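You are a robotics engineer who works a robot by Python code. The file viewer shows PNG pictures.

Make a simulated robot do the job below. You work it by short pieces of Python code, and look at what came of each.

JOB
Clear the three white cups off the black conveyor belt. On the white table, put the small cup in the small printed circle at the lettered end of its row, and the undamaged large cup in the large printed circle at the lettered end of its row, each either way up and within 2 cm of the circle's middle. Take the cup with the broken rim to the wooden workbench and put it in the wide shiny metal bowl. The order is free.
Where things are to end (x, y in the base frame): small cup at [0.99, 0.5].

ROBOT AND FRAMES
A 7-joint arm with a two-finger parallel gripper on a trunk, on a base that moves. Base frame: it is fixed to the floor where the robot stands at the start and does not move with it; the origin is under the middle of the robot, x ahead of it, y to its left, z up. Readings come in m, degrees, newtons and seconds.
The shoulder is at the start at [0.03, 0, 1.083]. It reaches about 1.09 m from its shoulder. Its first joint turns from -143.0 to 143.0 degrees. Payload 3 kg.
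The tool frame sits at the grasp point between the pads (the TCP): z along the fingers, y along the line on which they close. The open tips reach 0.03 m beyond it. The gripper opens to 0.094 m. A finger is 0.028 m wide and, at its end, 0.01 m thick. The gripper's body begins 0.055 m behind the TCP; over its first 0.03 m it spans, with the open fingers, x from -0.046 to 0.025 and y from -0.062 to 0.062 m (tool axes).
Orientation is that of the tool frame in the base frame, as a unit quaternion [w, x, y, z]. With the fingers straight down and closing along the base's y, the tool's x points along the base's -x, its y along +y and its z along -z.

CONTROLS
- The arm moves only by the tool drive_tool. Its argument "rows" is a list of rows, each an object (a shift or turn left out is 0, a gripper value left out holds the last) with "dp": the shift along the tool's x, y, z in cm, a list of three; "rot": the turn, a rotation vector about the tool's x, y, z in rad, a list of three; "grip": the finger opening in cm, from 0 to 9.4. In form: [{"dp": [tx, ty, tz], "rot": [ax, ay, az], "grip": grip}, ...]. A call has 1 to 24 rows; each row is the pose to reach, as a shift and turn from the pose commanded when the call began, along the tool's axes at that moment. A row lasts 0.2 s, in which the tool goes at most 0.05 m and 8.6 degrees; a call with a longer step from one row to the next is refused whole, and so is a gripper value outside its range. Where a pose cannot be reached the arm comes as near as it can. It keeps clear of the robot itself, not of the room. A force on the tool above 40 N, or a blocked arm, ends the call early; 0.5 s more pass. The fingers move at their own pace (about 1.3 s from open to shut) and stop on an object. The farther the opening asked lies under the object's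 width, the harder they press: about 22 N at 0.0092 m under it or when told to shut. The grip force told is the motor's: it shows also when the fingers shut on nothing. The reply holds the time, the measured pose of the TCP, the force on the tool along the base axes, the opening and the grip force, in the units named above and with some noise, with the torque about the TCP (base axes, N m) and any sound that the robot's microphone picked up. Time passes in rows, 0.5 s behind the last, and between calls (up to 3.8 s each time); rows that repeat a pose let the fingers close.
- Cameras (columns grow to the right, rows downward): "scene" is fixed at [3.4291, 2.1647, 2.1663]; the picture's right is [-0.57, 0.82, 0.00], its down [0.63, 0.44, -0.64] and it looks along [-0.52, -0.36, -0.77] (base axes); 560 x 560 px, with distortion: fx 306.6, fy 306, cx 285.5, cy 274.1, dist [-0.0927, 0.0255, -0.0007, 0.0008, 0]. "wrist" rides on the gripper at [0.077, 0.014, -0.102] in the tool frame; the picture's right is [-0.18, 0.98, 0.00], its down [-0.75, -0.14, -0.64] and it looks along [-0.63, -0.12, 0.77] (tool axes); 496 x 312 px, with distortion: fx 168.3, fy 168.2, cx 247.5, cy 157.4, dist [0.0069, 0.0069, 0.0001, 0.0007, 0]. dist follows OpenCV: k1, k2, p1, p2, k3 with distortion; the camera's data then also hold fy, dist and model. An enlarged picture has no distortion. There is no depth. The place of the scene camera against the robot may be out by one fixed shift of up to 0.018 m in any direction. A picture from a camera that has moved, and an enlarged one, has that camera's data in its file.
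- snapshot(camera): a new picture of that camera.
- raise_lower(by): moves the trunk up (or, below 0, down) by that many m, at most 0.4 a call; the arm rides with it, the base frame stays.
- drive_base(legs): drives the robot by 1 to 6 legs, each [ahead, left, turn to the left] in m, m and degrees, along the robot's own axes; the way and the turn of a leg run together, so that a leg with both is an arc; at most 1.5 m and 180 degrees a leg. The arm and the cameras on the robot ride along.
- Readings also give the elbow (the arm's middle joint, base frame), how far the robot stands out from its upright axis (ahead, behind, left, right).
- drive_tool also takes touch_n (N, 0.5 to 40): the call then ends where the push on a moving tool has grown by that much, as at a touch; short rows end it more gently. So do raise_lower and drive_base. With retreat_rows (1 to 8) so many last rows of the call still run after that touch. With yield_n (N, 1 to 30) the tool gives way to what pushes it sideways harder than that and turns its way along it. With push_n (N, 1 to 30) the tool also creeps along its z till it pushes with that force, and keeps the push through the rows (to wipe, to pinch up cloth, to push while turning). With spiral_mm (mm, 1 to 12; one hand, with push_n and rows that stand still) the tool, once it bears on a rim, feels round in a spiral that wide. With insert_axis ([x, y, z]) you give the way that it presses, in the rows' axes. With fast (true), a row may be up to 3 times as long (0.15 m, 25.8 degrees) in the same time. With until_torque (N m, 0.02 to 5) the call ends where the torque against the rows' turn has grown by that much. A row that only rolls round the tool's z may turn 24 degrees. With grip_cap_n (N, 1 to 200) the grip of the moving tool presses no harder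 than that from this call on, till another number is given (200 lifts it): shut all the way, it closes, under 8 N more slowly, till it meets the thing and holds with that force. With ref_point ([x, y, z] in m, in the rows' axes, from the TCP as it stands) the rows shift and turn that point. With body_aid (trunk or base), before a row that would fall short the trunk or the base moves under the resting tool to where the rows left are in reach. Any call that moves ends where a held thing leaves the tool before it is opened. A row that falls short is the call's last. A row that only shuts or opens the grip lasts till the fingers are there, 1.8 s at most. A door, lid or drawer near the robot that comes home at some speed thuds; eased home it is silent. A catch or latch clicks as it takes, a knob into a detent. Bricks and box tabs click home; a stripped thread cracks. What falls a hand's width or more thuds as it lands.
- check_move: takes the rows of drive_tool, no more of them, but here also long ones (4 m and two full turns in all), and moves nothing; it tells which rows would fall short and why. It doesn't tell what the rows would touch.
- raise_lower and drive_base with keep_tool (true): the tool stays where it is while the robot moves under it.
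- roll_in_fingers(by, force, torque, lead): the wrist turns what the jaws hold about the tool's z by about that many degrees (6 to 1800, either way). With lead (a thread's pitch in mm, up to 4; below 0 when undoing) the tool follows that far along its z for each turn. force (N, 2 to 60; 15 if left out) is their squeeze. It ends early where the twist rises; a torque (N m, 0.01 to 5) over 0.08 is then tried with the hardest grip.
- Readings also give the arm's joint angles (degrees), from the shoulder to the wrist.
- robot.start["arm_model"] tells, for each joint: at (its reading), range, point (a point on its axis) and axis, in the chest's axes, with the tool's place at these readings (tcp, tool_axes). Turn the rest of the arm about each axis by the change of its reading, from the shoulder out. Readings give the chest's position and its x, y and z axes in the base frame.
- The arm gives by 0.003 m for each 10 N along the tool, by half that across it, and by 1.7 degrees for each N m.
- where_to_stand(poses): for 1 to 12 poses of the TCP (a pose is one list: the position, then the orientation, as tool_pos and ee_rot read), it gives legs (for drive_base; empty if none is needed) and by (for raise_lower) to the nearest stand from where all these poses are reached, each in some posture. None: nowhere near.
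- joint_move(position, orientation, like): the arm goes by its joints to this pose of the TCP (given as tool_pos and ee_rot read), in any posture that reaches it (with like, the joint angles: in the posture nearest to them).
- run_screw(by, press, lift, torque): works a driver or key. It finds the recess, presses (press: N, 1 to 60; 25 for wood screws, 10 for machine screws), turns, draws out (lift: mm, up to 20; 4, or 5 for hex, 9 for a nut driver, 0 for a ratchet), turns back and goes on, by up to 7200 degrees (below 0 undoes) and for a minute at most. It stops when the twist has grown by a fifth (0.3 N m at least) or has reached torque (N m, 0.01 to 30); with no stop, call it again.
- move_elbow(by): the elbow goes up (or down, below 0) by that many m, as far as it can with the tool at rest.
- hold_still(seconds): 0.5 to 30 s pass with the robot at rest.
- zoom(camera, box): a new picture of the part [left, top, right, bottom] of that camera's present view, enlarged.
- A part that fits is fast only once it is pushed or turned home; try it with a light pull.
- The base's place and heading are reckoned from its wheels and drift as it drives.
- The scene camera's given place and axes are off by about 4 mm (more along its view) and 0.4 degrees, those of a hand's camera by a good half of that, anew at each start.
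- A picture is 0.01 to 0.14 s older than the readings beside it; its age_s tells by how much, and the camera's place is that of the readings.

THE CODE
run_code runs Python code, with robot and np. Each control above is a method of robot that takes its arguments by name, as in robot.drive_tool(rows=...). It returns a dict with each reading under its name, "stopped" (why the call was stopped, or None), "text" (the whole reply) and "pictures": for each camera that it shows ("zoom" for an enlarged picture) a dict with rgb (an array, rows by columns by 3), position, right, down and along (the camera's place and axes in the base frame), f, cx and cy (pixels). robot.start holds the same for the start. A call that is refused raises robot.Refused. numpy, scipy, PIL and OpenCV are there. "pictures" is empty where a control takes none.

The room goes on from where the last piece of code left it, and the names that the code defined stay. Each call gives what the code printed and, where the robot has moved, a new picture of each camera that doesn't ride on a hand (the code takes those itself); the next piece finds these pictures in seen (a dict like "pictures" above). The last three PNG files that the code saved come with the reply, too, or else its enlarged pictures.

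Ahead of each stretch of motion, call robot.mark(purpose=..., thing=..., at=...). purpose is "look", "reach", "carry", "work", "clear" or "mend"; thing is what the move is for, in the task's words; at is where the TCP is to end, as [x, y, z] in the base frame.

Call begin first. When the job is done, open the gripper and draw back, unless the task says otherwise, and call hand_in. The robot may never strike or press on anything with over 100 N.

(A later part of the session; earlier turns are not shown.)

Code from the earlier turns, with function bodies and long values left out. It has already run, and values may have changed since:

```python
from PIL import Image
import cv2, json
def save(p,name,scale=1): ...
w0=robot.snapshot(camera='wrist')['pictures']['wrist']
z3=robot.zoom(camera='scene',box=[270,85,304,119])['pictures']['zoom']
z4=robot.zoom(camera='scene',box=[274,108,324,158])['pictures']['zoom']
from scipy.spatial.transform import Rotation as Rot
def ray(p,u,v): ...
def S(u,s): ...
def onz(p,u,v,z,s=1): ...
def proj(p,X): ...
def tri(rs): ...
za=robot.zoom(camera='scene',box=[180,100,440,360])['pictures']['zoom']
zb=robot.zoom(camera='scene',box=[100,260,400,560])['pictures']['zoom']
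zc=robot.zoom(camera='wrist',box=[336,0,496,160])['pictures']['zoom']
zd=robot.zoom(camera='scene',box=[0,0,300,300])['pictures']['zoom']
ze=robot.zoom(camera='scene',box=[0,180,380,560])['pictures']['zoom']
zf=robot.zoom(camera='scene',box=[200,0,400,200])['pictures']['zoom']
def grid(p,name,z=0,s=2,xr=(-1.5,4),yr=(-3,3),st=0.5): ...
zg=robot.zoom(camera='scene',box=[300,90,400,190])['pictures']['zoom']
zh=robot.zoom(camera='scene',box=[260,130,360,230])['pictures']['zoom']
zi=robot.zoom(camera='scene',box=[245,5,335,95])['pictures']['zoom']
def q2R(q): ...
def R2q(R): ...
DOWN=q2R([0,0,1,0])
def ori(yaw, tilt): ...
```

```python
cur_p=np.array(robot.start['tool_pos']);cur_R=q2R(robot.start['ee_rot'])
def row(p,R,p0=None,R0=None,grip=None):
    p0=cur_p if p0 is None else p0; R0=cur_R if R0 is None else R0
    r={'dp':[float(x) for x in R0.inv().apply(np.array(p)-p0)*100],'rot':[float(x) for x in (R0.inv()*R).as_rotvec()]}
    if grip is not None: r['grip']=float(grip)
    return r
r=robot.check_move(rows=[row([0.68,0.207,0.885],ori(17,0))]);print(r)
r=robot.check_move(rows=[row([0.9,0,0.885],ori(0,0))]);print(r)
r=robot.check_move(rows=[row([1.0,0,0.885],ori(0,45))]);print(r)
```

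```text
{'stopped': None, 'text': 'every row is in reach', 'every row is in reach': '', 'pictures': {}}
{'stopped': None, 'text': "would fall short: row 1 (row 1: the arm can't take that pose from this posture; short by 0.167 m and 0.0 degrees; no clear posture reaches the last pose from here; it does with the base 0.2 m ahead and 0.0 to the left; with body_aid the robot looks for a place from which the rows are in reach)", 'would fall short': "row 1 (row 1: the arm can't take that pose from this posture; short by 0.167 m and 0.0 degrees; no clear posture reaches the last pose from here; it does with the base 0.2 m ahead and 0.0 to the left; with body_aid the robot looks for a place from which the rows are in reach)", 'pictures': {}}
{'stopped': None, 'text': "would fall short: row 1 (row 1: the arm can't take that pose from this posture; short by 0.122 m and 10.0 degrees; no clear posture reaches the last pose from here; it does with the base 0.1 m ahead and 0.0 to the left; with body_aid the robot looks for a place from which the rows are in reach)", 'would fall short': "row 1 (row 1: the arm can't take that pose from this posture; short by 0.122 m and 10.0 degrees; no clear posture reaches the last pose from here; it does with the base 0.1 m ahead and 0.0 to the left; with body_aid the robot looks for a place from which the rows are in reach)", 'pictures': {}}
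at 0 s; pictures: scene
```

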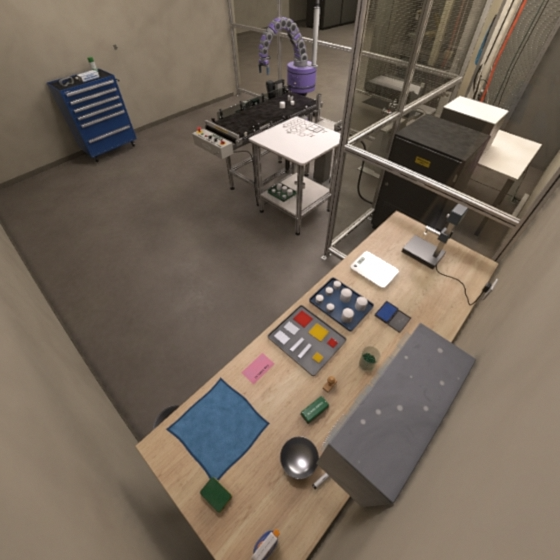

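```python
from scipy.optimize import least_squares
AM=robot.start['arm_model']; RNG=np.array(AM['range'])
def Rx(a):c,s=np.cos(a),np.sin(a);return np.array([[1,0,0],[0,c,-s],[0,s,c]])
def Ry(a):c,s=np.cos(a),np.sin(a);return np.array([[c,0,s],[0,1,0],[-s,0,c]])
def Rz(a):c,s=np.cos(a),np.sin(a);return np.array([[c,-s,0],[s,c,0],[0,0,1]])
def fk(q,base=(0,0,0),h=0,pts=False):
    q=np.radians(q);R=Rz(np.radians(base[2]));p=np.array([base[0],base[1],1.083+h])+R@np.array([0.03,0,0]);P=[p]
    R=R@Rz(-q[0]);p=p+R[:,2]*0.085;P.append(p);d=0.0682
    for i in range(3):R=R@Ry(q[1]);p=p+R[:,2]*d;P.append(p)
    for i in range(2):R=R@Rx(q[2]);p=p+R[:,2]*d;P.append(p)
    for i in range(4):R=R@Ry(q[3]);p=p+R[:,2]*d;P.append(p)
    R=R@Rz(q[4]);p=p+R[:,2]*0.0605;P.append(p)
    for l in (d,d,0.06):R=R@Ry(q[5]);p=p+R[:,2]*l;P.append(p)
    R=R@Rz(q[6]);p=p+R[:,2]*0.135;P.append(p)
    return (p,R,np.array(P)) if pts else (p,R)
print(fk(AM['at']))
def ik(p,R,base=(0,0,0),h=0,q0=None):
    Rm=R.as_matrix(); q0=np.array(AM['at']) if q0 is None else np.array(q0,float)
    q0=np.clip(q0,RNG[:,0]+.01,RNG[:,1]-.01)
    def f(q):
        a,B=fk(q,base,h);return np.r_[(a-p)*1000,Rot.from_matrix(Rm.T@B).as_rotvec()*300,(q-q0)*0.003]
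    s=least_squares(f,q0,bounds=(RNG[:,0],RNG[:,1]));return s.x,np.linalg.norm(s.fun[:6])
for h in (0,-0.1,-0.175):
    out=[]
    for tilt in (0,15,30,45,60,75):
        lo,hi=0.5,1.15
        for i in range(7):
            m=(lo+hi)/2;q,e=ik(np.array([m,0,0.89]),ori(0,tilt),h=h,q0=[0,25,0,10,0,15,0])
            if e<1:lo=m;qq=q
            else:hi=m
        out.append((tilt,round(lo,3)))
    print(h,out)
# cups from the scene view
for n,(ul,ur,vt,vb) in dict(large=(265.5,373,435,569),small=(497,574,410.5,486),broken=(442.5,546,277,405)).items():
    uc=(ul+ur)/2
    for zb_ in (0.83,0.835,0.84):
        near=onz(z3,uc,vb,zb_,1.5);o=z3['position'];dirh=(near-o);dirh[2]=0;dirh/=np.linalg.norm(dirh)
        dep=(near-o)@z3['along'];D=(ur-ul)/1.5/z3['f']*dep
        c=near+dirh*D/2
        oo,d=ray(z3,S(uc,1.5),S(vt,1.5));t=np.linalg.norm((c-o)[:2])/np.linalg.norm(d[:2])
        print(n,zb_,c,round(D,4),'top',(oo+d*t)[2].round(4))
```

```text
(array([ 0.4853, -0.1791,  1.1016]), array([[-1.    ,  0.0003,  0.0005],
       [ 0.0003,  1.    , -0.0001],
       [-0.0005, -0.0001, -1.    ]]))
0 [(0, 0.754), (15, 0.815), (30, 0.871), (45, 0.906), (60, 0.927), (75, 0.921)]
-0.1 [(0, 0.759), (15, 0.825), (30, 0.881), (45, 0.927), (60, 0.957), (75, 0.967)]
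-0.175 [(0, 0.754), (15, 0.82), (30, 0.876), (45, 0.927), (60, 0.962), (75, 0.982)]
large 0.83 [0.644  0.1805 0.83  ] 0.0526 top 0.8808
large 0.835 [0.6544 0.1879 0.835 ] 0.0524 top 0.8856
large 0.84 [0.6648 0.1953 0.84  ] 0.0522 top 0.8904
small 0.83 [0.5071 0.2165 0.83  ] 0.0384 top 0.8576
small 0.835 [0.5181 0.2238 0.835 ] 0.0382 top 0.8625
small 0.84 [0.529  0.2311 0.84  ] 0.0381 top 0.8674
broken 0.83 [0.4303 0.1391 0.83  ] 0.0526 top 0.8798
broken 0.835 [0.4416 0.1467 0.835 ] 0.0524 top 0.8847
broken 0.84 [0.4528 0.1543 0.84  ] 0.0522 top 0.8895
at 0 s; pictures: none, as the robot has not moved
```

```python
for name,p in (('smallc',[0.99,0.5,0.87]),('largec',[1.06,0.60,0.885])):
    for tilt in (0,30,45,60):
        for yaw in (0,80,180):
            r=robot.where_to_stand(poses=[p+R2q(ori(yaw,tilt))])
            print(name,tilt,yaw,r['text'].replace('\n',' '))
for z in (0.5,0.55,0.6,0.65,0.7):
    print(z,'plate corner',onz(zg,270,357,z,2),'bracket foot',onz(zg,378,475,z,2))
zj=robot.zoom(camera='scene',box=[295,95,355,155])['pictures']['zoom']
zk=robot.zoom(camera='scene',box=[195,70,295,170])['pictures']['zoom']
zl=robot.zoom(camera='scene',box=[210,120,300,210])['pictures']['zoom']
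def saveb(p,name,s=2,g=0.7):
    im=cv2.resize(np.asarray(p['rgb']).astype(np.uint8),None,fx=s,fy=s,interpolation=cv2.INTER_CUBIC)
    Image.fromarray((255*(im/255.)**g).astype(np.uint8)).save(name)
saveb(zj,'zj.png');saveb(zk,'zk.png');saveb(zl,'zl.png')
```

```text
smallc 0 0 legs: [[0.75, 1.125, 0.0], [0.0, 0.0, -30.0]] by: 0.1
smallc 0 80 legs: [[0.75, 1.125, 0.0], [0.0, 0.0, -30.0]] by: 0.1
smallc 0 180 legs: [[0.75, 1.125, 0.0], [0.0, 0.0, -30.0]] by: 0.1
smallc 30 0 legs: None by: None
smallc 30 80 legs: None by: None
smallc 30 180 legs: None by: None
smallc 45 0 legs: [[0.075, 0.375, 0.0], [0.0, 0.0, 15.0]] by: -0.1
smallc 45 80 legs: None by: None
smallc 45 180 legs: None by: None
smallc 60 0 legs: [[0.075, 0.375, 0.0], [0.0, 0.0, 15.0]] by: -0.1
smallc 60 80 legs: None by: None
smallc 60 180 legs: None by: None
largec 0 0 legs: [[0.75, 1.125, 0.0], [0.0, 0.0, -30.0]] by: 0.1
largec 0 80 legs: [[0.75, 1.125, 0.0], [0.0, 0.0, -30.0]] by: 0.1
largec 0 180 legs: [[0.75, 1.125, 0.0], [0.0, 0.0, -30.0]] by: 0.1
largec 30 0 legs: [[0.3, 0.975, 0.0], [0.0, 0.0, -60.0]] by: 0.0
largec 30 80 legs: [[0.75, 1.125, 0.0], [0.0, 0.0, -30.0]] by: 0.1
largec 30 180 legs: [[0.75, 1.125, 0.0], [0.0, 0.0, -30.0]] by: 0.1
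largec 45 0 legs: [[0.3, 0.975, 0.0], [0.0, 0.0, -60.0]] by: 0.0
largec 45 80 legs: None by: None
largec 45 180 legs: None by: None
largec 60 0 legs: [[0.3, 1.05, 0.0], [0.0, 0.0, 15.0]] by: -0.1
largec 60 80 legs: None by: None
largec 60 180 legs: None by: None
0.5 plate corner [-0.0213  0.3412  0.5   ] bracket foot [0.1661 0.5893 0.5   ]
0.55 plate corner [0.0823 0.3959 0.55  ] bracket foot [0.264  0.6366 0.55  ]
0.6 plate corner [0.1858 0.4506 0.6   ] bracket foot [0.362  0.6839 0.6   ]
0.65 plate corner [0.2893 0.5053 0.65  ] bracket foot [0.4599 0.7312 0.65  ]
0.7 plate corner [0.3929 0.5601 0.7   ] bracket foot [0.5578 0.7784 0.7   ]
at 0 s; pictures: scene, zj.png, zk.png, zl.png
```

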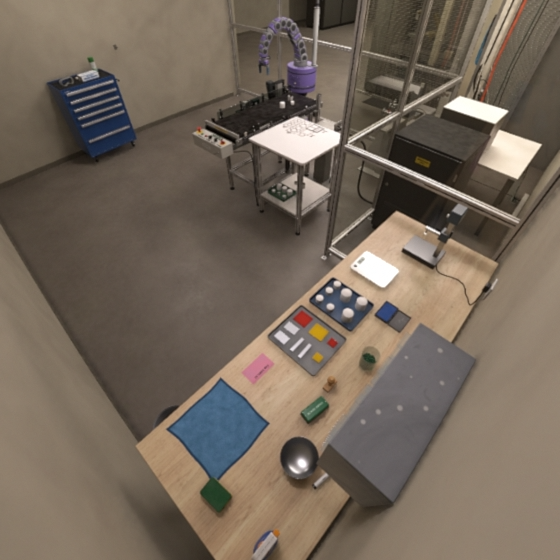

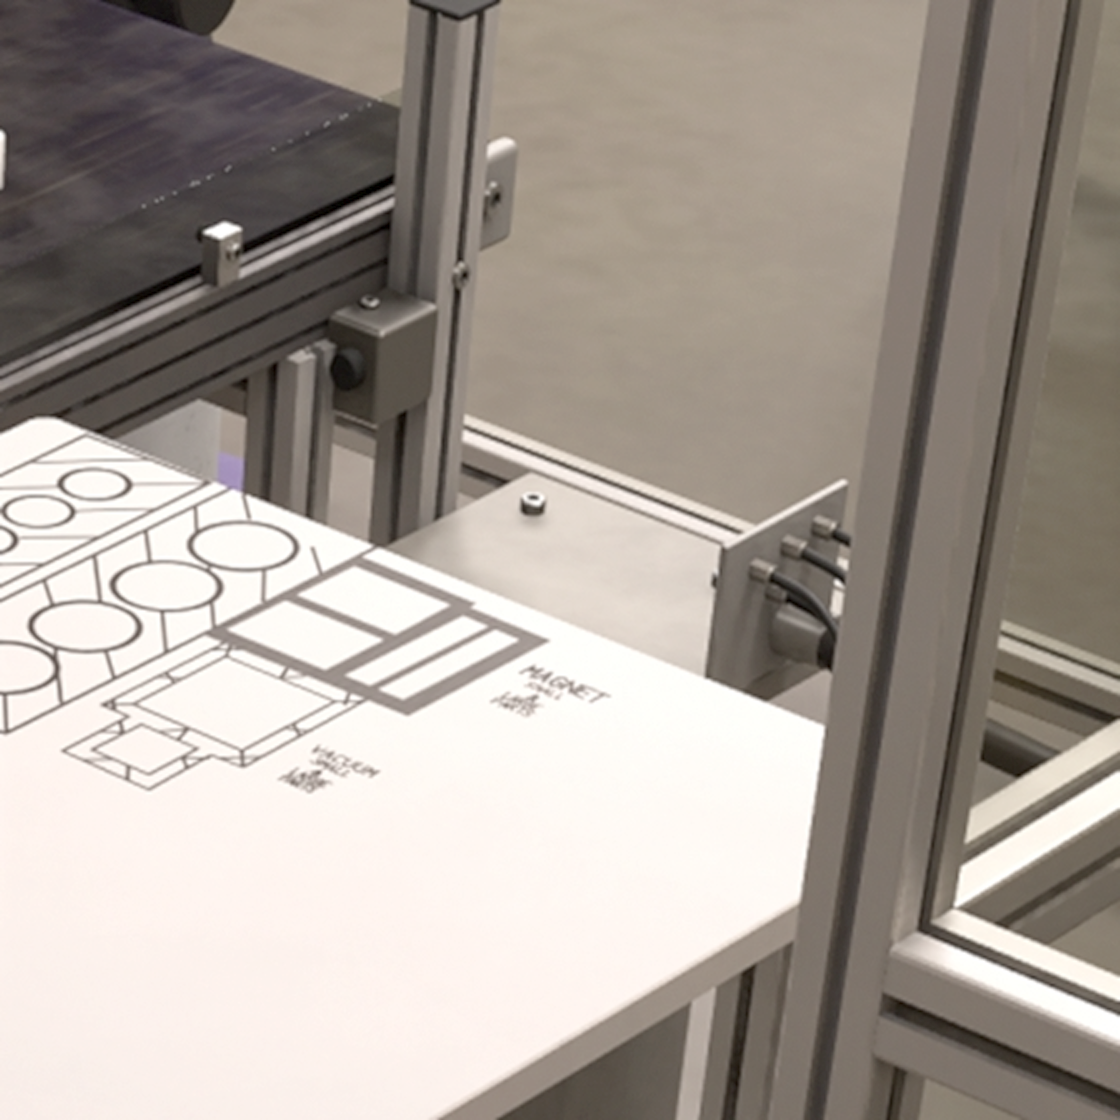

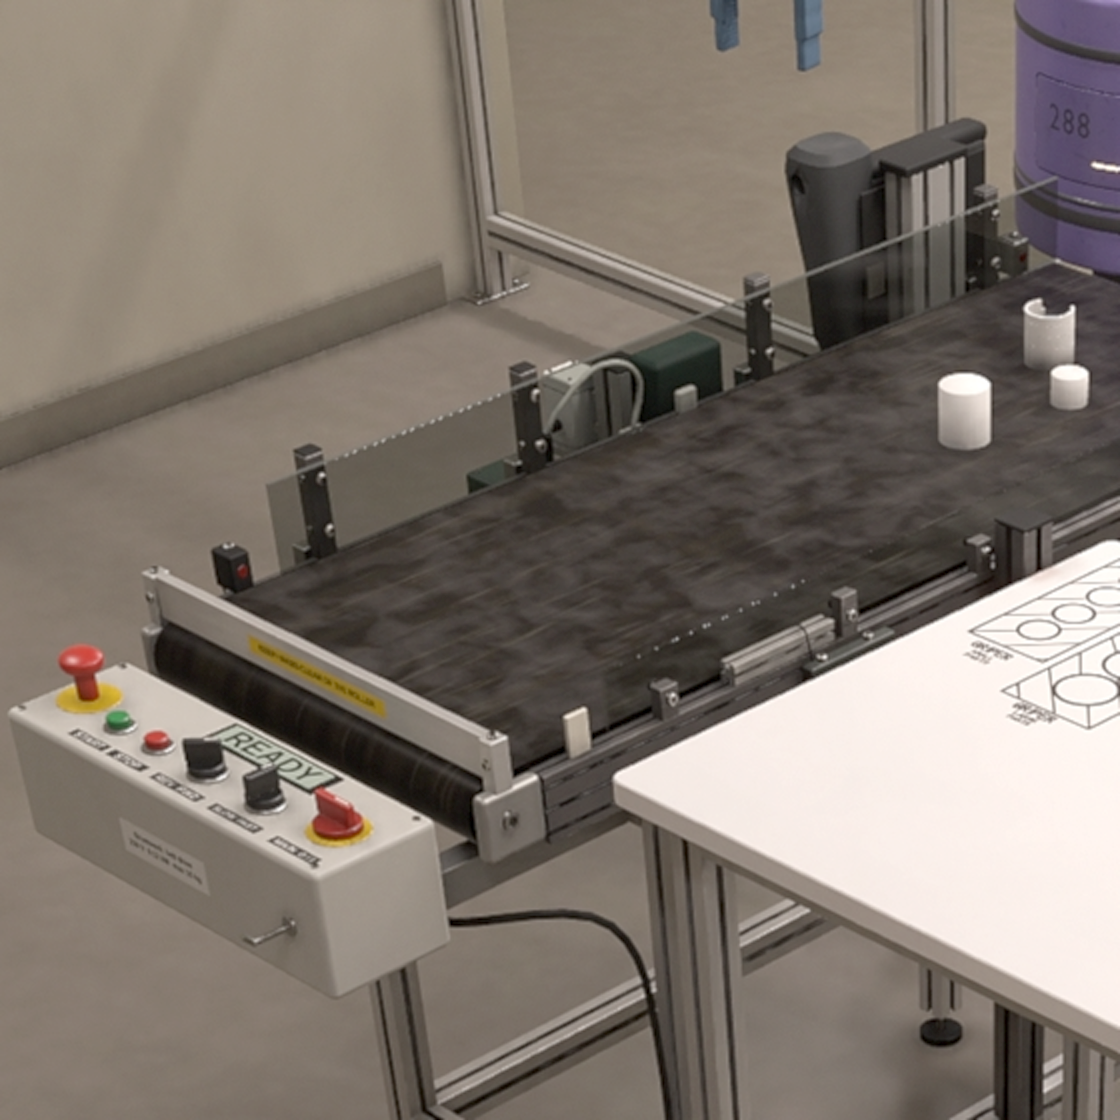

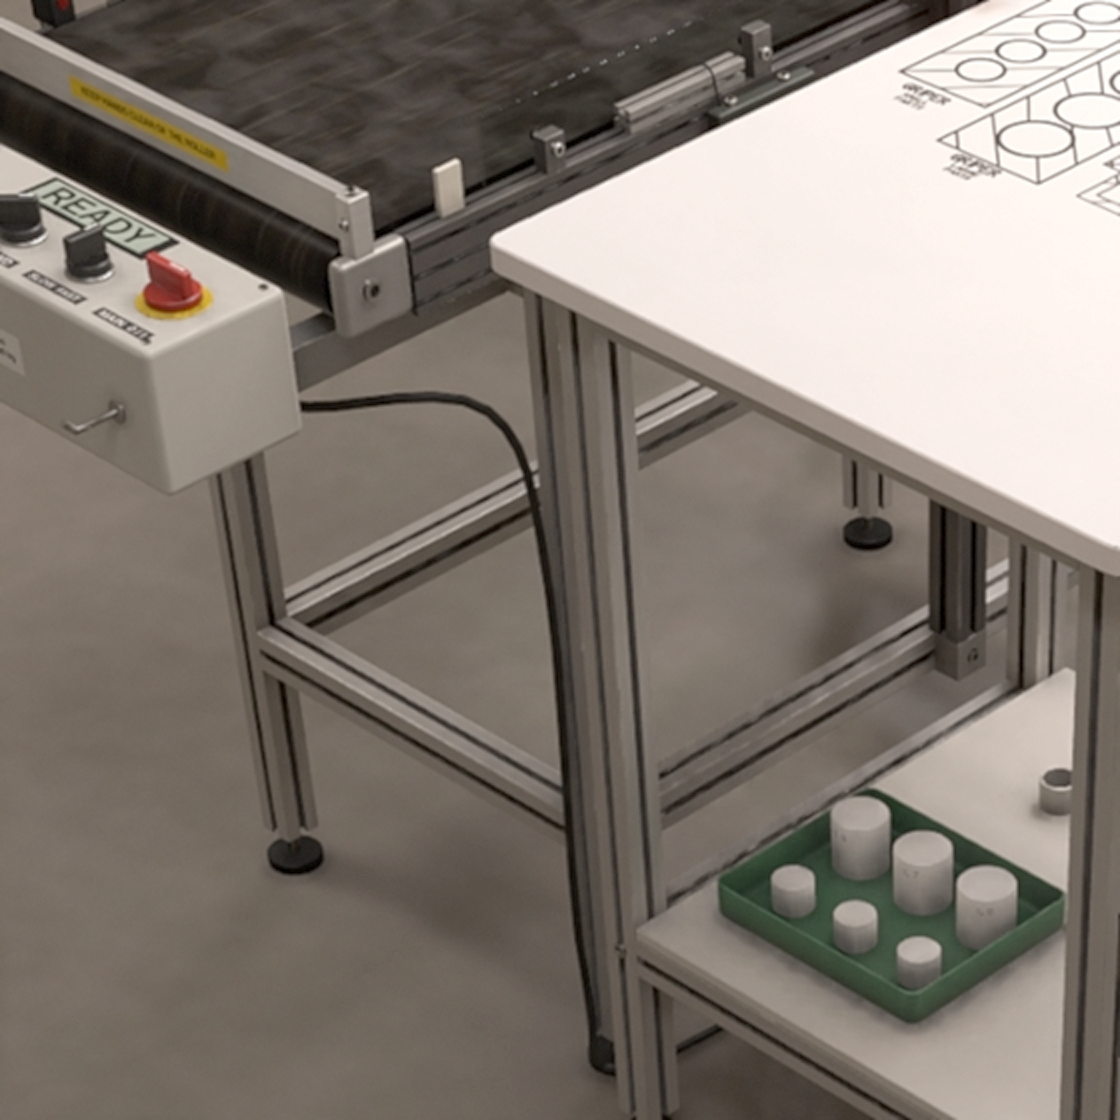

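```python
for p,yaw,tilt in (([1.0,0.2,0.9],80,0),([1.1,0.25,0.9],80,0),([1.1,0.3,0.9],80,0),([1.2,0.3,0.9],80,0),([1.3,0.3,0.9],80,0),([1.0,0.3,0.9],80,45),([1.0,0.4,0.9],80,45),([1.0,0.45,0.9],80,45),([1.2,0.1,0.9],80,0),([1.2,0.0,0.9],80,0),([1.3,0.1,0.9],80,0),([1.4,0.1,0.9],80,0),([1.5,0.1,0.9],80,0),([1.6,0.1,0.9],80,0),([1.7,0.1,0.9],80,0),([0.85,0.1,0.9],80,0),([0.8,0.3,0.9],80,0),([0.8,0.5,0.9],80,0),([0.8,0.7,0.9],80,0),([3.2,2.1,1.0],90,0)):
    r=robot.where_to_stand(poses=[p+R2q(ori(yaw,tilt))])
    print(p,tilt,yaw,r['text'].replace('\n',' '))
zm=robot.zoom(camera='wrist',box=[220,90,340,200])['pictures']['zoom']
zn=robot.zoom(camera='scene',box=[215,80,275,130])['pictures']['zoom']
zo=robot.zoom(camera='scene',box=[275,0,355,60])['pictures']['zoom']
saveb(zm,'zm.png');saveb(zn,'zn.png');saveb(zo,'zo.png')
dep=(np.array([0,0,1.0])-zi['position'])@zi['along'];print('trunk dia',(860-527)/2/zi['f']*dep)
```

```text
[1.0, 0.2, 0.9] 0 80 legs: [[0.6, -0.375, 0.0]] by: 0.0
[1.1, 0.25, 0.9] 0 80 legs: [[0.75, -0.375, 0.0]] by: 0.1
[1.1, 0.3, 0.9] 0 80 legs: [[0.9, -0.375, 0.0]] by: 0.1
[1.2, 0.3, 0.9] 0 80 legs: [[1.125, -0.45, 0.0], [0.0, 0.0, 90.0]] by: 0.0
[1.3, 0.3, 0.9] 0 80 legs: [[1.2, -0.45, 0.0], [0.0, 0.0, 90.0]] by: 0.0
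[1.0, 0.3, 0.9] 45 80 legs: [[0.525, -0.375, 0.0]] by: 0.0
[1.0, 0.4, 0.9] 45 80 legs: [[0.6, -0.375, 0.0]] by: 0.0
[1.0, 0.45, 0.9] 45 80 legs: [[0.825, -0.375, 0.0]] by: 0.1
[1.2, 0.1, 0.9] 0 80 legs: [[0.675, -0.375, 0.0]] by: 0.1
[1.2, 0.0, 0.9] 0 80 legs: [[0.6, -0.375, 0.0]] by: 0.0
[1.3, 0.1, 0.9] 0 80 legs: [[0.75, -0.375, 0.0]] by: 0.1
[1.4, 0.1, 0.9] 0 80 legs: [[0.9, -0.375, 0.0]] by: 0.1
[1.5, 0.1, 0.9] 0 80 legs: [[1.05, -0.45, 0.0]] by: 0.0
[1.6, 0.1, 0.9] 0 80 legs: [[1.125, -0.45, 0.0]] by: 0.0
[1.7, 0.1, 0.9] 0 80 legs: [[1.2, -0.45, 0.0]] by: 0.0
[0.85, 0.1, 0.9] 0 80 legs: [[0.15, 0.225, 0.0], [0.0, 0.0, -15.0]] by: 0.1
[0.8, 0.3, 0.9] 0 80 legs: [[0.075, 0.15, 0.0]] by: 0.1
[0.8, 0.5, 0.9] 0 80 legs: [[0.15, 0.225, 0.0], [0.0, 0.0, -15.0]] by: 0.1
[0.8, 0.7, 0.9] 0 80 legs: [[0.075, 0.525, 0.0], [0.0, 0.0, 15.0]] by: 0.0
[3.2, 2.1, 1.0] 0 90 legs: None by: None
trunk dia 0.34453390151867075
at 0 s; pictures: scene, zm.png, zn.png, zo.png
```

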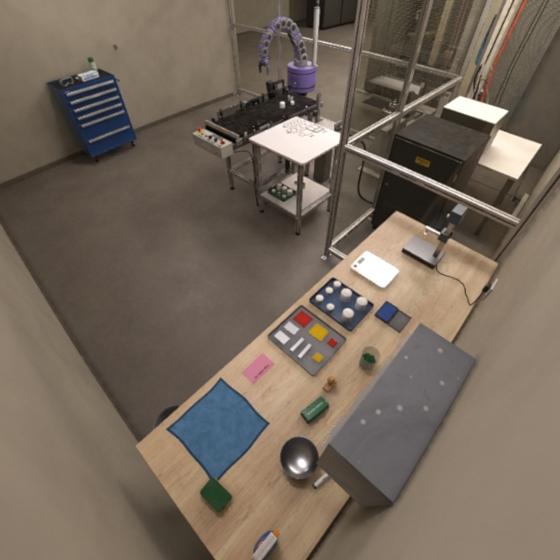

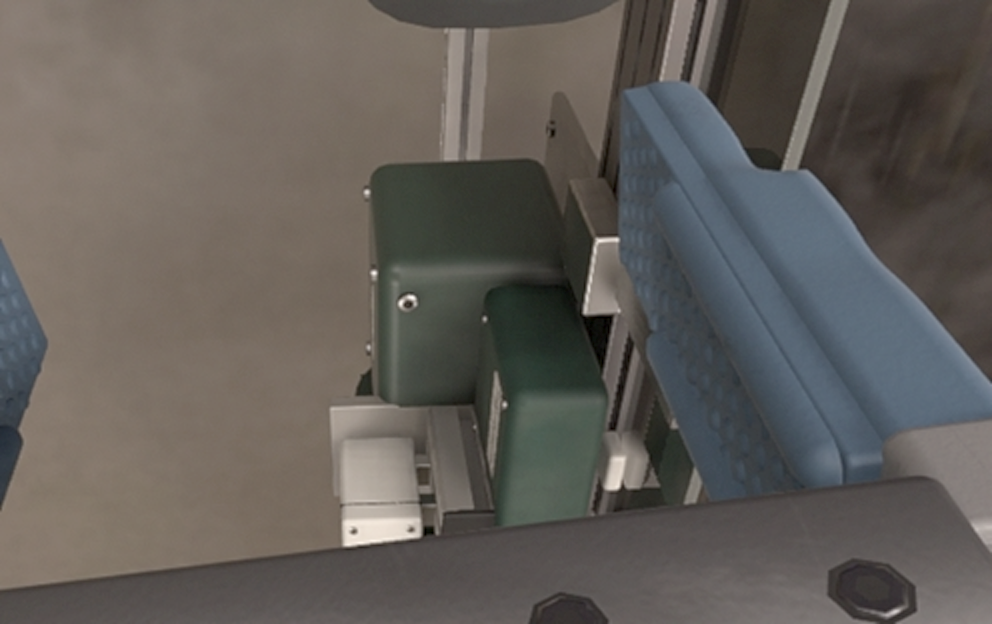

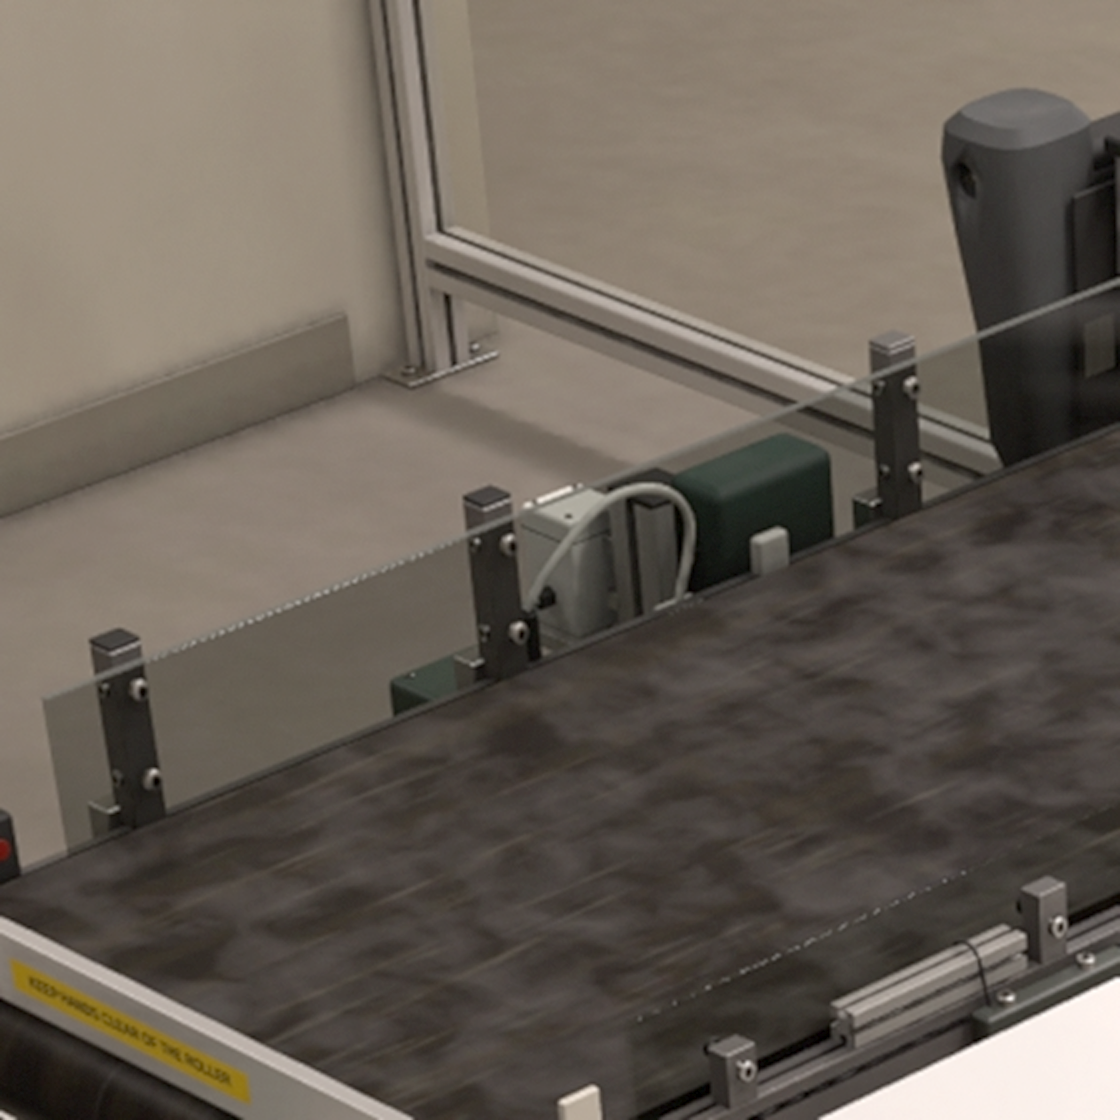

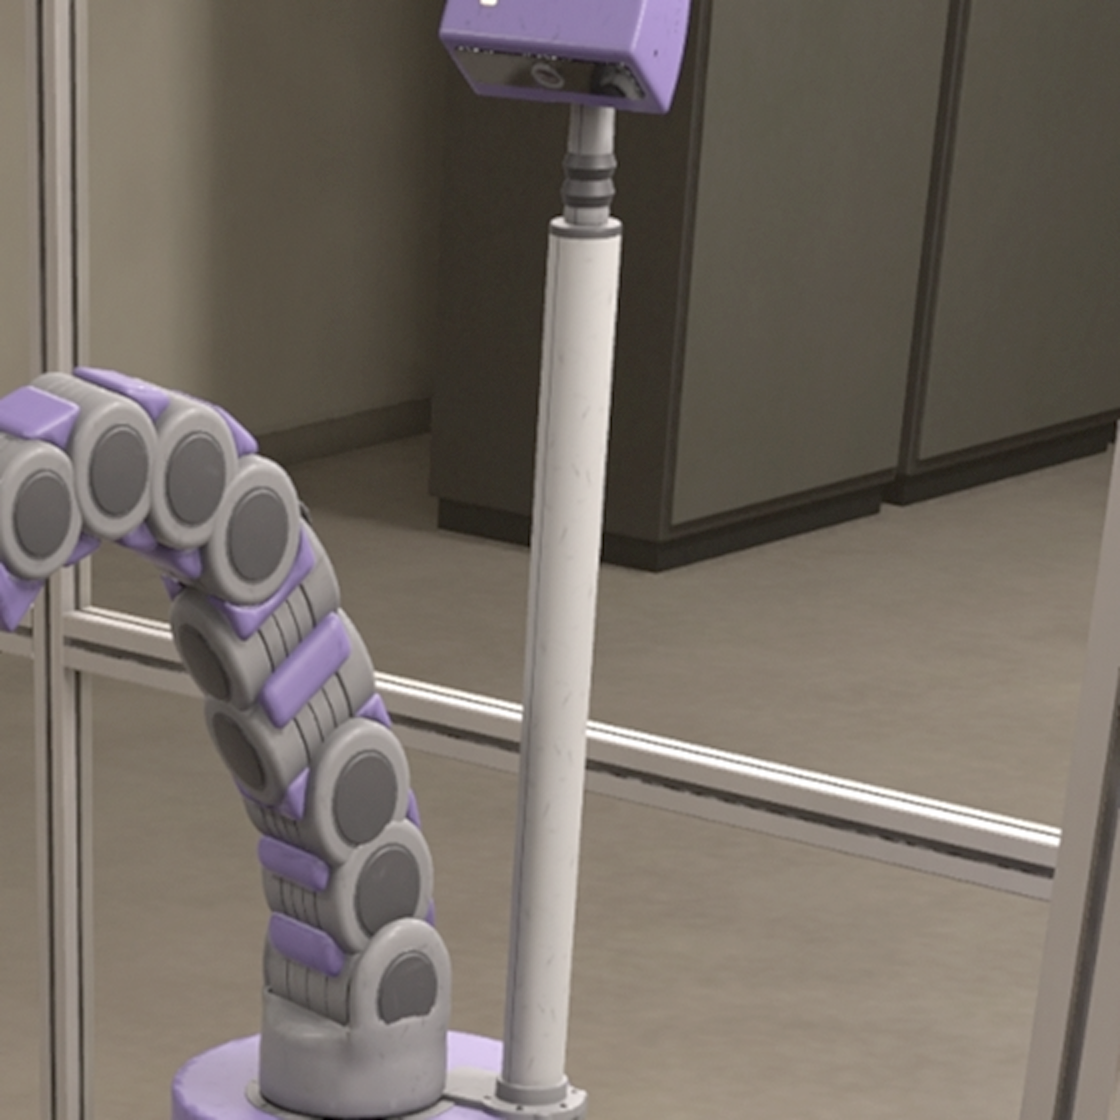

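```python
import time
t=time.time()
for p,yaw,tilt in (([1.0,0.6,0.89],0,45),([1.02,0.6,0.89],0,45),([1.04,0.6,0.89],0,45),([1.045,0.6,0.89],0,50),([1.045,0.6,0.89],0,55),([1.045,0.6,0.89],0,60),([1.04,0.6,0.89],0,65),([1.04,0.6,0.89],0,70),([1.04,0.6,0.89],0,75),([1.04,0.6,0.89],15,55),([0.98,0.5,0.885],5,40),([0.98,0.5,0.885],5,35),([0.98,0.5,0.885],15,35),([0.98,0.5,0.885],15,45),([0.86,0.5,0.9],0,0),([0.86,0.7,0.9],0,0),([0.86,0.9,0.9],0,0),([0.86,0.4,0.9],0,0),([0.7,1.1,0.9],0,0),([0.7,1.2,0.9],0,0)):
    r=robot.where_to_stand(poses=[p+R2q(ori(yaw,tilt))])
    print(p,tilt,yaw,r['text'].replace('\n',' '))
print(time.time()-t)
for z in (0.6,0.65,0.7,0.75,0.8):
    print(z,'br top',onz(zj,725,548,z,2),onz(zj,845,483,z,2),'corner',onz(zj,530,474,z,2),'foot',onz(zj,708,680,z,2))
print('col',onz(zh,592,552,0,2),onz(zh,688,603,0,2),onz(zh,768,553,0,2))
for z in (0.1,0.2,0.3,0.4,0.5): print(z,onz(zj,220,405,z,2),onz(zj,243,458,z,2))
for z in (0.9,0.93,0.96): print('post',onz(zg,224,68,z,2))
print('belt end plate',onz(zg,258,158,0.845,2), 'belt edge',onz(zg,188,178,0.845,2))
```

```text
[1.0, 0.6, 0.89] 45 0 legs: [[0.075, 0.6, 0.0], [0.0, 0.0, 15.0]] by: -0.1
[1.02, 0.6, 0.89] 45 0 legs: [[0.3, 1.05, 0.0], [0.0, 0.0, 15.0]] by: 0.0
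[1.04, 0.6, 0.89] 45 0 legs: [[0.3, 1.05, 0.0], [0.0, 0.0, 15.0]] by: 0.0
[1.045, 0.6, 0.89] 50 0 legs: [[0.3, 1.05, 0.0], [0.0, 0.0, 15.0]] by: 0.0
[1.045, 0.6, 0.89] 55 0 legs: [[0.3, 1.05, 0.0], [0.0, 0.0, 15.0]] by: 0.0
[1.045, 0.6, 0.89] 60 0 legs: [[0.3, 1.05, 0.0], [0.0, 0.0, 15.0]] by: 0.0
[1.04, 0.6, 0.89] 65 0 legs: [[0.3, 1.05, 0.0], [0.0, 0.0, 15.0]] by: 0.0
[1.04, 0.6, 0.89] 70 0 legs: [[0.075, 0.6, 0.0], [0.0, 0.0, 15.0]] by: -0.1
[1.04, 0.6, 0.89] 75 0 legs: [[0.075, 0.525, 0.0], [0.0, 0.0, 15.0]] by: -0.1
[1.04, 0.6, 0.89] 55 15 legs: [[0.3, 0.975, 0.0], [0.0, 0.0, -60.0]] by: 0.0
[0.98, 0.5, 0.885] 40 5 legs: [[0.075, 0.45, 0.0], [0.0, 0.0, 15.0]] by: -0.1
[0.98, 0.5, 0.885] 35 5 legs: [[0.3, 0.975, 0.0], [0.0, 0.0, -60.0]] by: 0.0
[0.98, 0.5, 0.885] 35 15 legs: None by: None
[0.98, 0.5, 0.885] 45 15 legs: [[0.075, 0.375, 0.0], [0.0, 0.0, 15.0]] by: -0.1
[0.86, 0.5, 0.9] 0 0 legs: [[0.3, 0.975, 0.0], [0.0, 0.0, -60.0]] by: 0.0
[0.86, 0.7, 0.9] 0 0 legs: [[0.15, 0.9, 0.0], [0.0, 0.0, -30.0]] by: 0.0
[0.86, 0.9, 0.9] 0 0 legs: [[0.15, 0.9, 0.0], [0.0, 0.0, -30.0]] by: 0.0
[0.86, 0.4, 0.9] 0 0 legs: [[0.15, 0.225, 0.0], [0.0, 0.0, -15.0]] by: 0.1
[0.7, 1.1, 0.9] 0 0 legs: [[0.15, 0.9, 0.0], [0.0, 0.0, -30.0]] by: 0.0
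[0.7, 1.2, 0.9] 0 0 legs: [[0.15, 0.9, 0.0], [0.0, 0.0, -30.0]] by: 0.0
13.716164588928223
0.6 br top [0.2043 0.6063 0.6   ] [0.0753 0.6253 0.6   ] corner [0.183  0.4474 0.6   ] foot [0.3716 0.6867 0.6   ]
0.65 br top [0.3073 0.6561 0.65  ] [0.1824 0.6744 0.65  ] corner [0.2866 0.5022 0.65  ] foot [0.4692 0.7338 0.65  ]
0.7 br top [0.4102 0.7058 0.7   ] [0.2895 0.7235 0.7   ] corner [0.3902 0.5571 0.7   ] foot [0.5668 0.781  0.7   ]
0.75 br top [0.5131 0.7556 0.75  ] [0.3965 0.7727 0.75  ] corner [0.4939 0.6119 0.75  ] foot [0.6644 0.8282 0.75  ]
0.8 br top [0.6161 0.8053 0.8   ] [0.5036 0.8218 0.8   ] corner [0.5975 0.6667 0.8   ] foot [0.762  0.8754 0.8   ]
col [0.4973 0.5422 0.    ] [0.5212 0.6834 0.    ] [0.3839 0.7083 0.    ]
0.1 [-0.8151 -0.3977  0.1   ] [-0.7363 -0.3238  0.1   ]
0.2 [-0.6097 -0.2737  0.2   ] [-0.5348 -0.2033  0.2   ]
0.3 [-0.4043 -0.1496  0.3   ] [-0.3332 -0.0829  0.3   ]
0.4 [-0.1989 -0.0256  0.4   ] [-0.1316  0.0375  0.4   ]
0.5 [0.0065 0.0984 0.5   ] [0.07  0.158 0.5  ]
post [0.2574 0.404  0.9   ]
post [0.3325 0.4457 0.93  ]
post [0.4077 0.4874 0.96  ]
belt end plate [0.3042 0.4777 0.845 ] belt edge [0.3879 0.445  0.845 ]
at 0 s; pictures: scene
```

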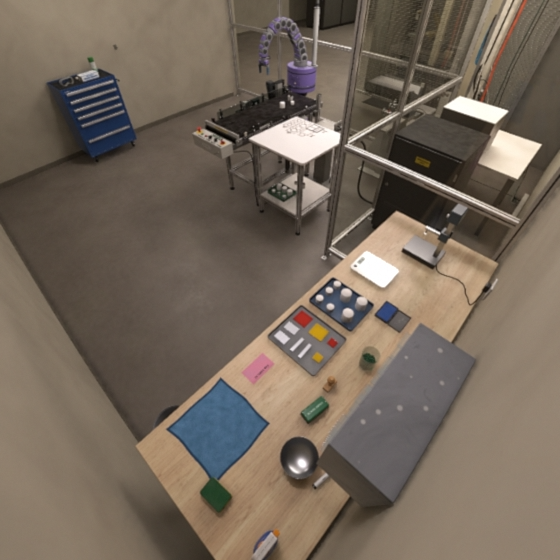

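```python
print('device top',tri([ray(w0,S(570,2),S(110,2)),ray(zk,S(833,2),S(148,2))]))
print('post corner',tri([ray(zc,S(492,2),S(72,2)),ray(zk,S(908,2),S(167,2))]))
def oriT(yaw,tilt): return ori(yaw,tilt)*Rot.from_euler('z',180,degrees=True)
base=(0.065,0.45,0);h=-0.08
def ik3(p,R,base,h,q0,w3=0.3):
    Rm=R.as_matrix(); q0=np.array(q0,float)
    def f(q):
        a,B=fk(q,base,h);return np.r_[(a-p)*1000,Rot.from_matrix(Rm.T@B).as_rotvec()*300,q[2]*w3]
    s=least_squares(f,q0);return s.x,np.linalg.norm(s.fun[:6])
for nm,p,yaws,q0 in (('pickS',[0.535,0.245,0.88],(-45,-35,-25,-15,-5),[25,15,0,32,0,-15,-170]),('placeS',[0.978,0.5,0.885],(-17,-7,3,13,23),[0,25,0,8,0,8,-170]),('pickL',[0.665,0.21,0.895],(-43,-33,-23,-13,-3),[25,15,0,32,0,-15,-170])):
    for yaw in yaws:
        q,e=ik3(np.array(p),oriT(yaw,50 if nm!='pickL' else 58),base,h,q0);print(nm,yaw,q.round(1),round(e,2))
```

```text
device top (array([ 0.4491, -0.1282,  0.9831]), [np.float64(0.0029878603793954935), np.float64(0.002987860379395268)])
post corner (array([ 0.4357, -0.0402,  0.9775]), [np.float64(0.0021368268663679354), np.float64(0.00213682686636773)])
pickS -45 [  11.    15.9    0.    37.2   28.5  -21.4 -169.9] 0.0
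pickS -35 [  17.4   15.7   -0.    38.2   14.4  -23.  -173.7] 0.0
pickS -25 [  25.    15.6   -0.    38.5    0.   -23.6 -180. ] 0.0
pickS -15 [  32.5   15.7   -0.    38.2  -14.3  -23.  -186.2] 0.0
pickS -5 [  39.    15.9    0.    37.2  -28.4  -21.4 -190.1] 0.0
placeS -17 [  -9.1   32.9    0.     1.1  -35.8   11.7 -132. ] 0.0
placeS -7 [  -6.3   31.2   -0.     4.1  -26.8    7.7 -146.5] 0.0
placeS 3 [  -3.3   30.7    0.     4.9   -0.8    6.  -179.1] 0.0
placeS 13 [  -0.4   31.2    0.     4.2   25.9    7.5 -212.4] 0.0
placeS 23 [   2.4   32.8    0.     1.4   35.7   11.4 -227.7] 0.0
pickL -43 [  11.7   18.4    0.    30.3   32.5  -18.3 -182.2] 0.0
pickL -33 [  16.9   18.1   -0.    31.3   16.2  -19.2 -180.2] 0.0
pickL -23 [  22.7   17.9   -0.    31.7    0.3  -19.5 -180. ] 0.0
pickL -13 [  28.6   18.    -0.    31.4  -15.6  -19.2 -179.9] 0.0
pickL -3 [  33.8   18.4   -0.    30.3  -32.   -18.4 -177.9] 0.0
at 0 s; pictures: none, as the robot has not moved
```

```python
zp=robot.zoom(camera='scene',box=[247,47,281,81])['pictures']['zoom']
def mark(p,Xs,name,s=2,g=0.8,r=3):
    im=cv2.resize(np.asarray(p['rgb']).astype(np.uint8),None,fx=s,fy=s,interpolation=cv2.INTER_CUBIC)
    im=(255*(im/255.)**g).astype(np.uint8)
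    for u,v in (proj(p,np.array(Xs))+0.5)*s-0.5:
        if abs(u)<1e4 and abs(v)<1e4: cv2.circle(im,(int(round(u)),int(round(v))),r,(255,0,0),-1)
    Image.fromarray(im).save(name)
mark(zp,[cur_p,w0['position']]+[cur_p+cur_R.apply(x) for x in ([0,0.052,0.03],[0,-0.052,0.03],[0,0,-0.055],[0,0,-0.135],[-0.046,0,-0.055])],'zp.png')
zq=robot.zoom(camera='wrist',box=[100,80,420,260])['pictures']['zoom']
mark(zq,[cur_p]+[cur_p+cur_R.apply([a,b,c]) for a in(-0.014,0.014) for b in (-0.047,0.047) for c in (0.03,0,-0.03)],'zq.png')
off=np.array([0.065,0.45,0])
for yaw,tilt in ((-45,45),(-35,45),(-25,45)):
    rows=[row([0.48,-0.19,1.06],ori(yaw/2,10)*Rot.from_euler('z',-80,degrees=True)),row(np.array([0.50,0.27,0.97])-off,ori(yaw,30)*Rot.from_euler('z',-170,degrees=True)),row(np.array([0.535,0.245,0.88])-off,oriT(yaw,tilt))]
    print(yaw,tilt,robot.check_move(rows=rows)['text'])
    print(' L',robot.check_move(rows=rows[:2]+[row(np.array([0.665,0.21,0.975])-off,oriT(yaw,55))])['text'])
```

```text
-45 45 every row is in reach
 L every row is in reach
-35 45 would fall short: row 2, 3 (row 2: joint 4 at its end (1 is at the shoulder); short by 0.005 m and 3.0 degrees; another posture of the arm reaches the last pose; with body_aid the robot looks for a place from which the rows are in reach)
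 L would fall short: row 2 (row 2: joint 4 at its end (1 is at the shoulder); short by 0.005 m and 3.0 degrees; another posture of the arm reaches the last pose; with body_aid the robot looks for a place from which the rows are in reach)
-25 45 would fall short: row 2, 3 (row 2: joint 4 at its end (1 is at the shoulder); short by 0.011 m and 9.0 degrees; another posture of the arm reaches the last pose; with body_aid the robot looks for a place from which the rows are in reach)
 L would fall short: row 2 (row 2: joint 4 at its end (1 is at the shoulder); short by 0.011 m and 9.0 degrees; another posture of the arm reaches the last pose; with body_aid the robot looks for a place from which the rows are in reach)
at 0 s; pictures: scene, zp.png, zq.png
```

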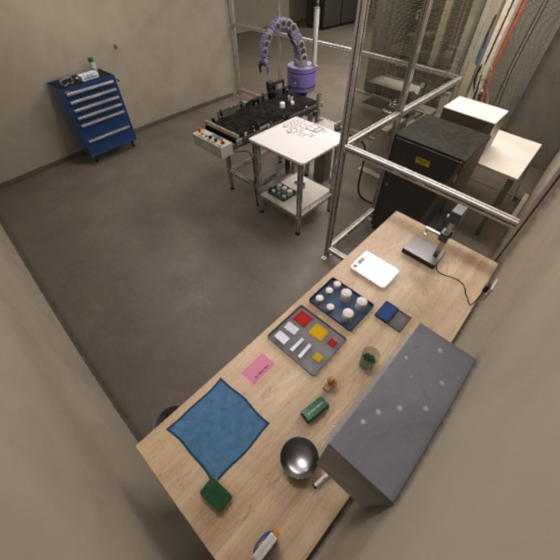

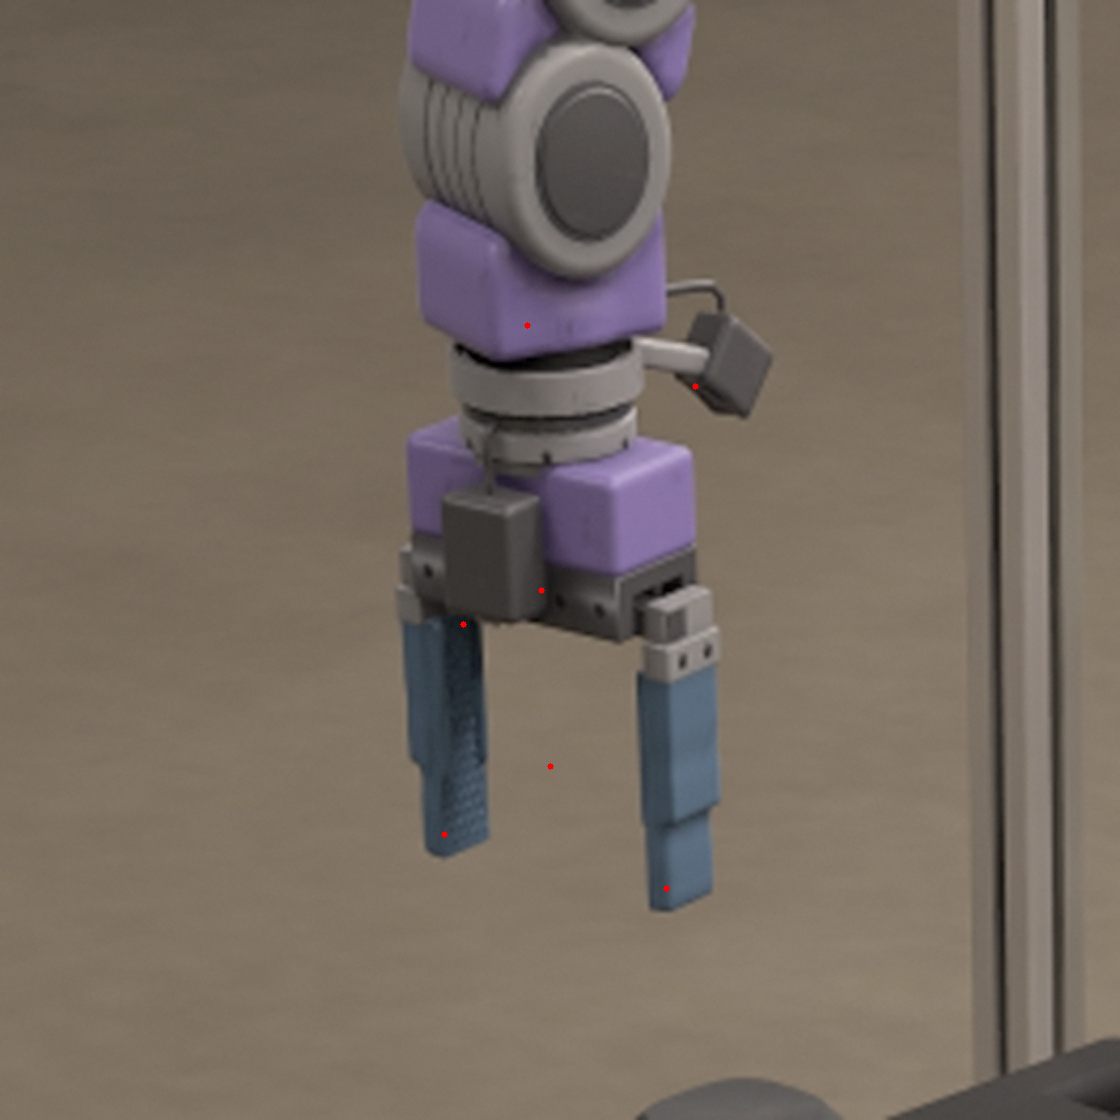

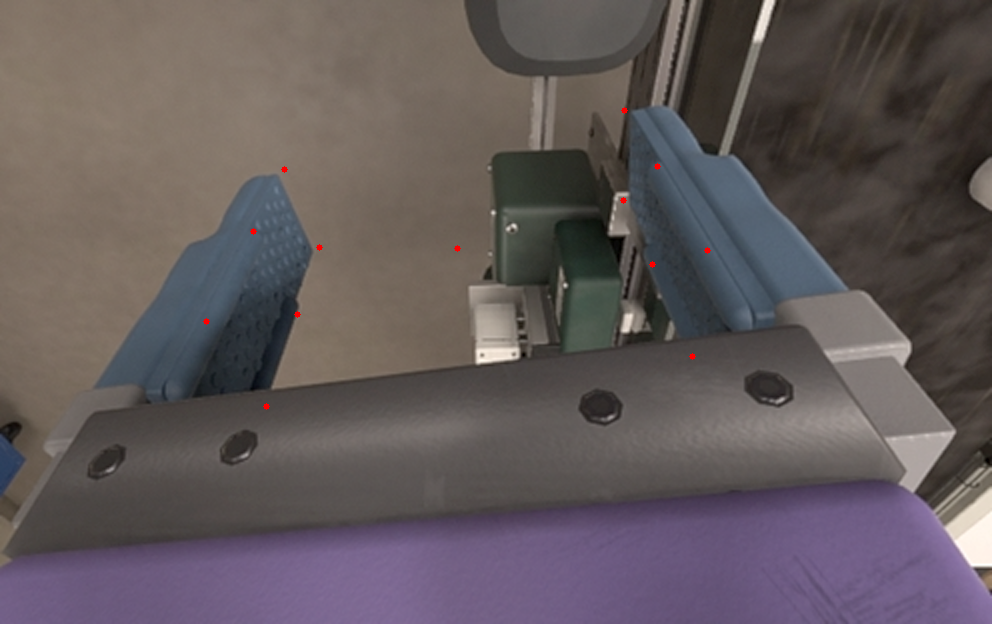

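```python
def upd(r,show=True):
    global cur_p,cur_R,cur_q,last
    last=r;cur_p=np.array(r['tool_pos']);cur_R=q2R(r['ee_rot']);cur_q=np.array(r['joint angles'])
    if show: print(r['text'])
    return r
robot.mark(purpose='reach',thing='small cup',at=[0.56,0.32,1.10])
upd(robot.drive_base(legs=[[0.072,0.50,0]]))
w1=robot.snapshot(camera='wrist')['pictures']['wrist']
zg1=robot.zoom(camera='scene',box=[280,70,400,190])['pictures']['zoom']
zh1=robot.zoom(camera='scene',box=[290,135,370,195])['pictures']['zoom']
save(w1,'w1.png',2);saveb(zg1,'zg1.png');grid(zh1,'zh1.png',st=0.125,xr=(-0.5,1),yr=(0,1.2))
```

```text
time_s: 6.5
tool_pos: [0.5327, 0.1332, 1.1005]
ee_rot: [-0.002, -0.003, 1.0, 0.0]
ft_force: [0.0, -0.3, -0.5]
wrist_torque: [0.04, 0.02, 0.01]
width: 0.0942
gripper_force: 0.0
joint angles: [22.4, 10.6, -1.2, 24.6, 2.6, 16.6, -22.8]
elbow: [0.3865, 0.1904, 1.5016]
trunk travel left (down, up): [-0.175, 0.215]
robot x, y, heading: [0.0425, 0.3098, 0.2]
stands out: [0.552, 0.271, 0.244, 0.243]
chest position: [0.0464, 0.3099, 1.1669]
chest axes: [[1.0, 0.0054, -0.0022], [-0.0054, 1.0, 0.0004], [0.0022, -0.0004, 1.0]]
stops so far: 1
stopped in leg 1: the robot was blocked (the scanner: something stands in the base's way); the commanded pose is now the measured one
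at 6 s; pictures: scene, w1.png, zg1.png, zh1.png
```

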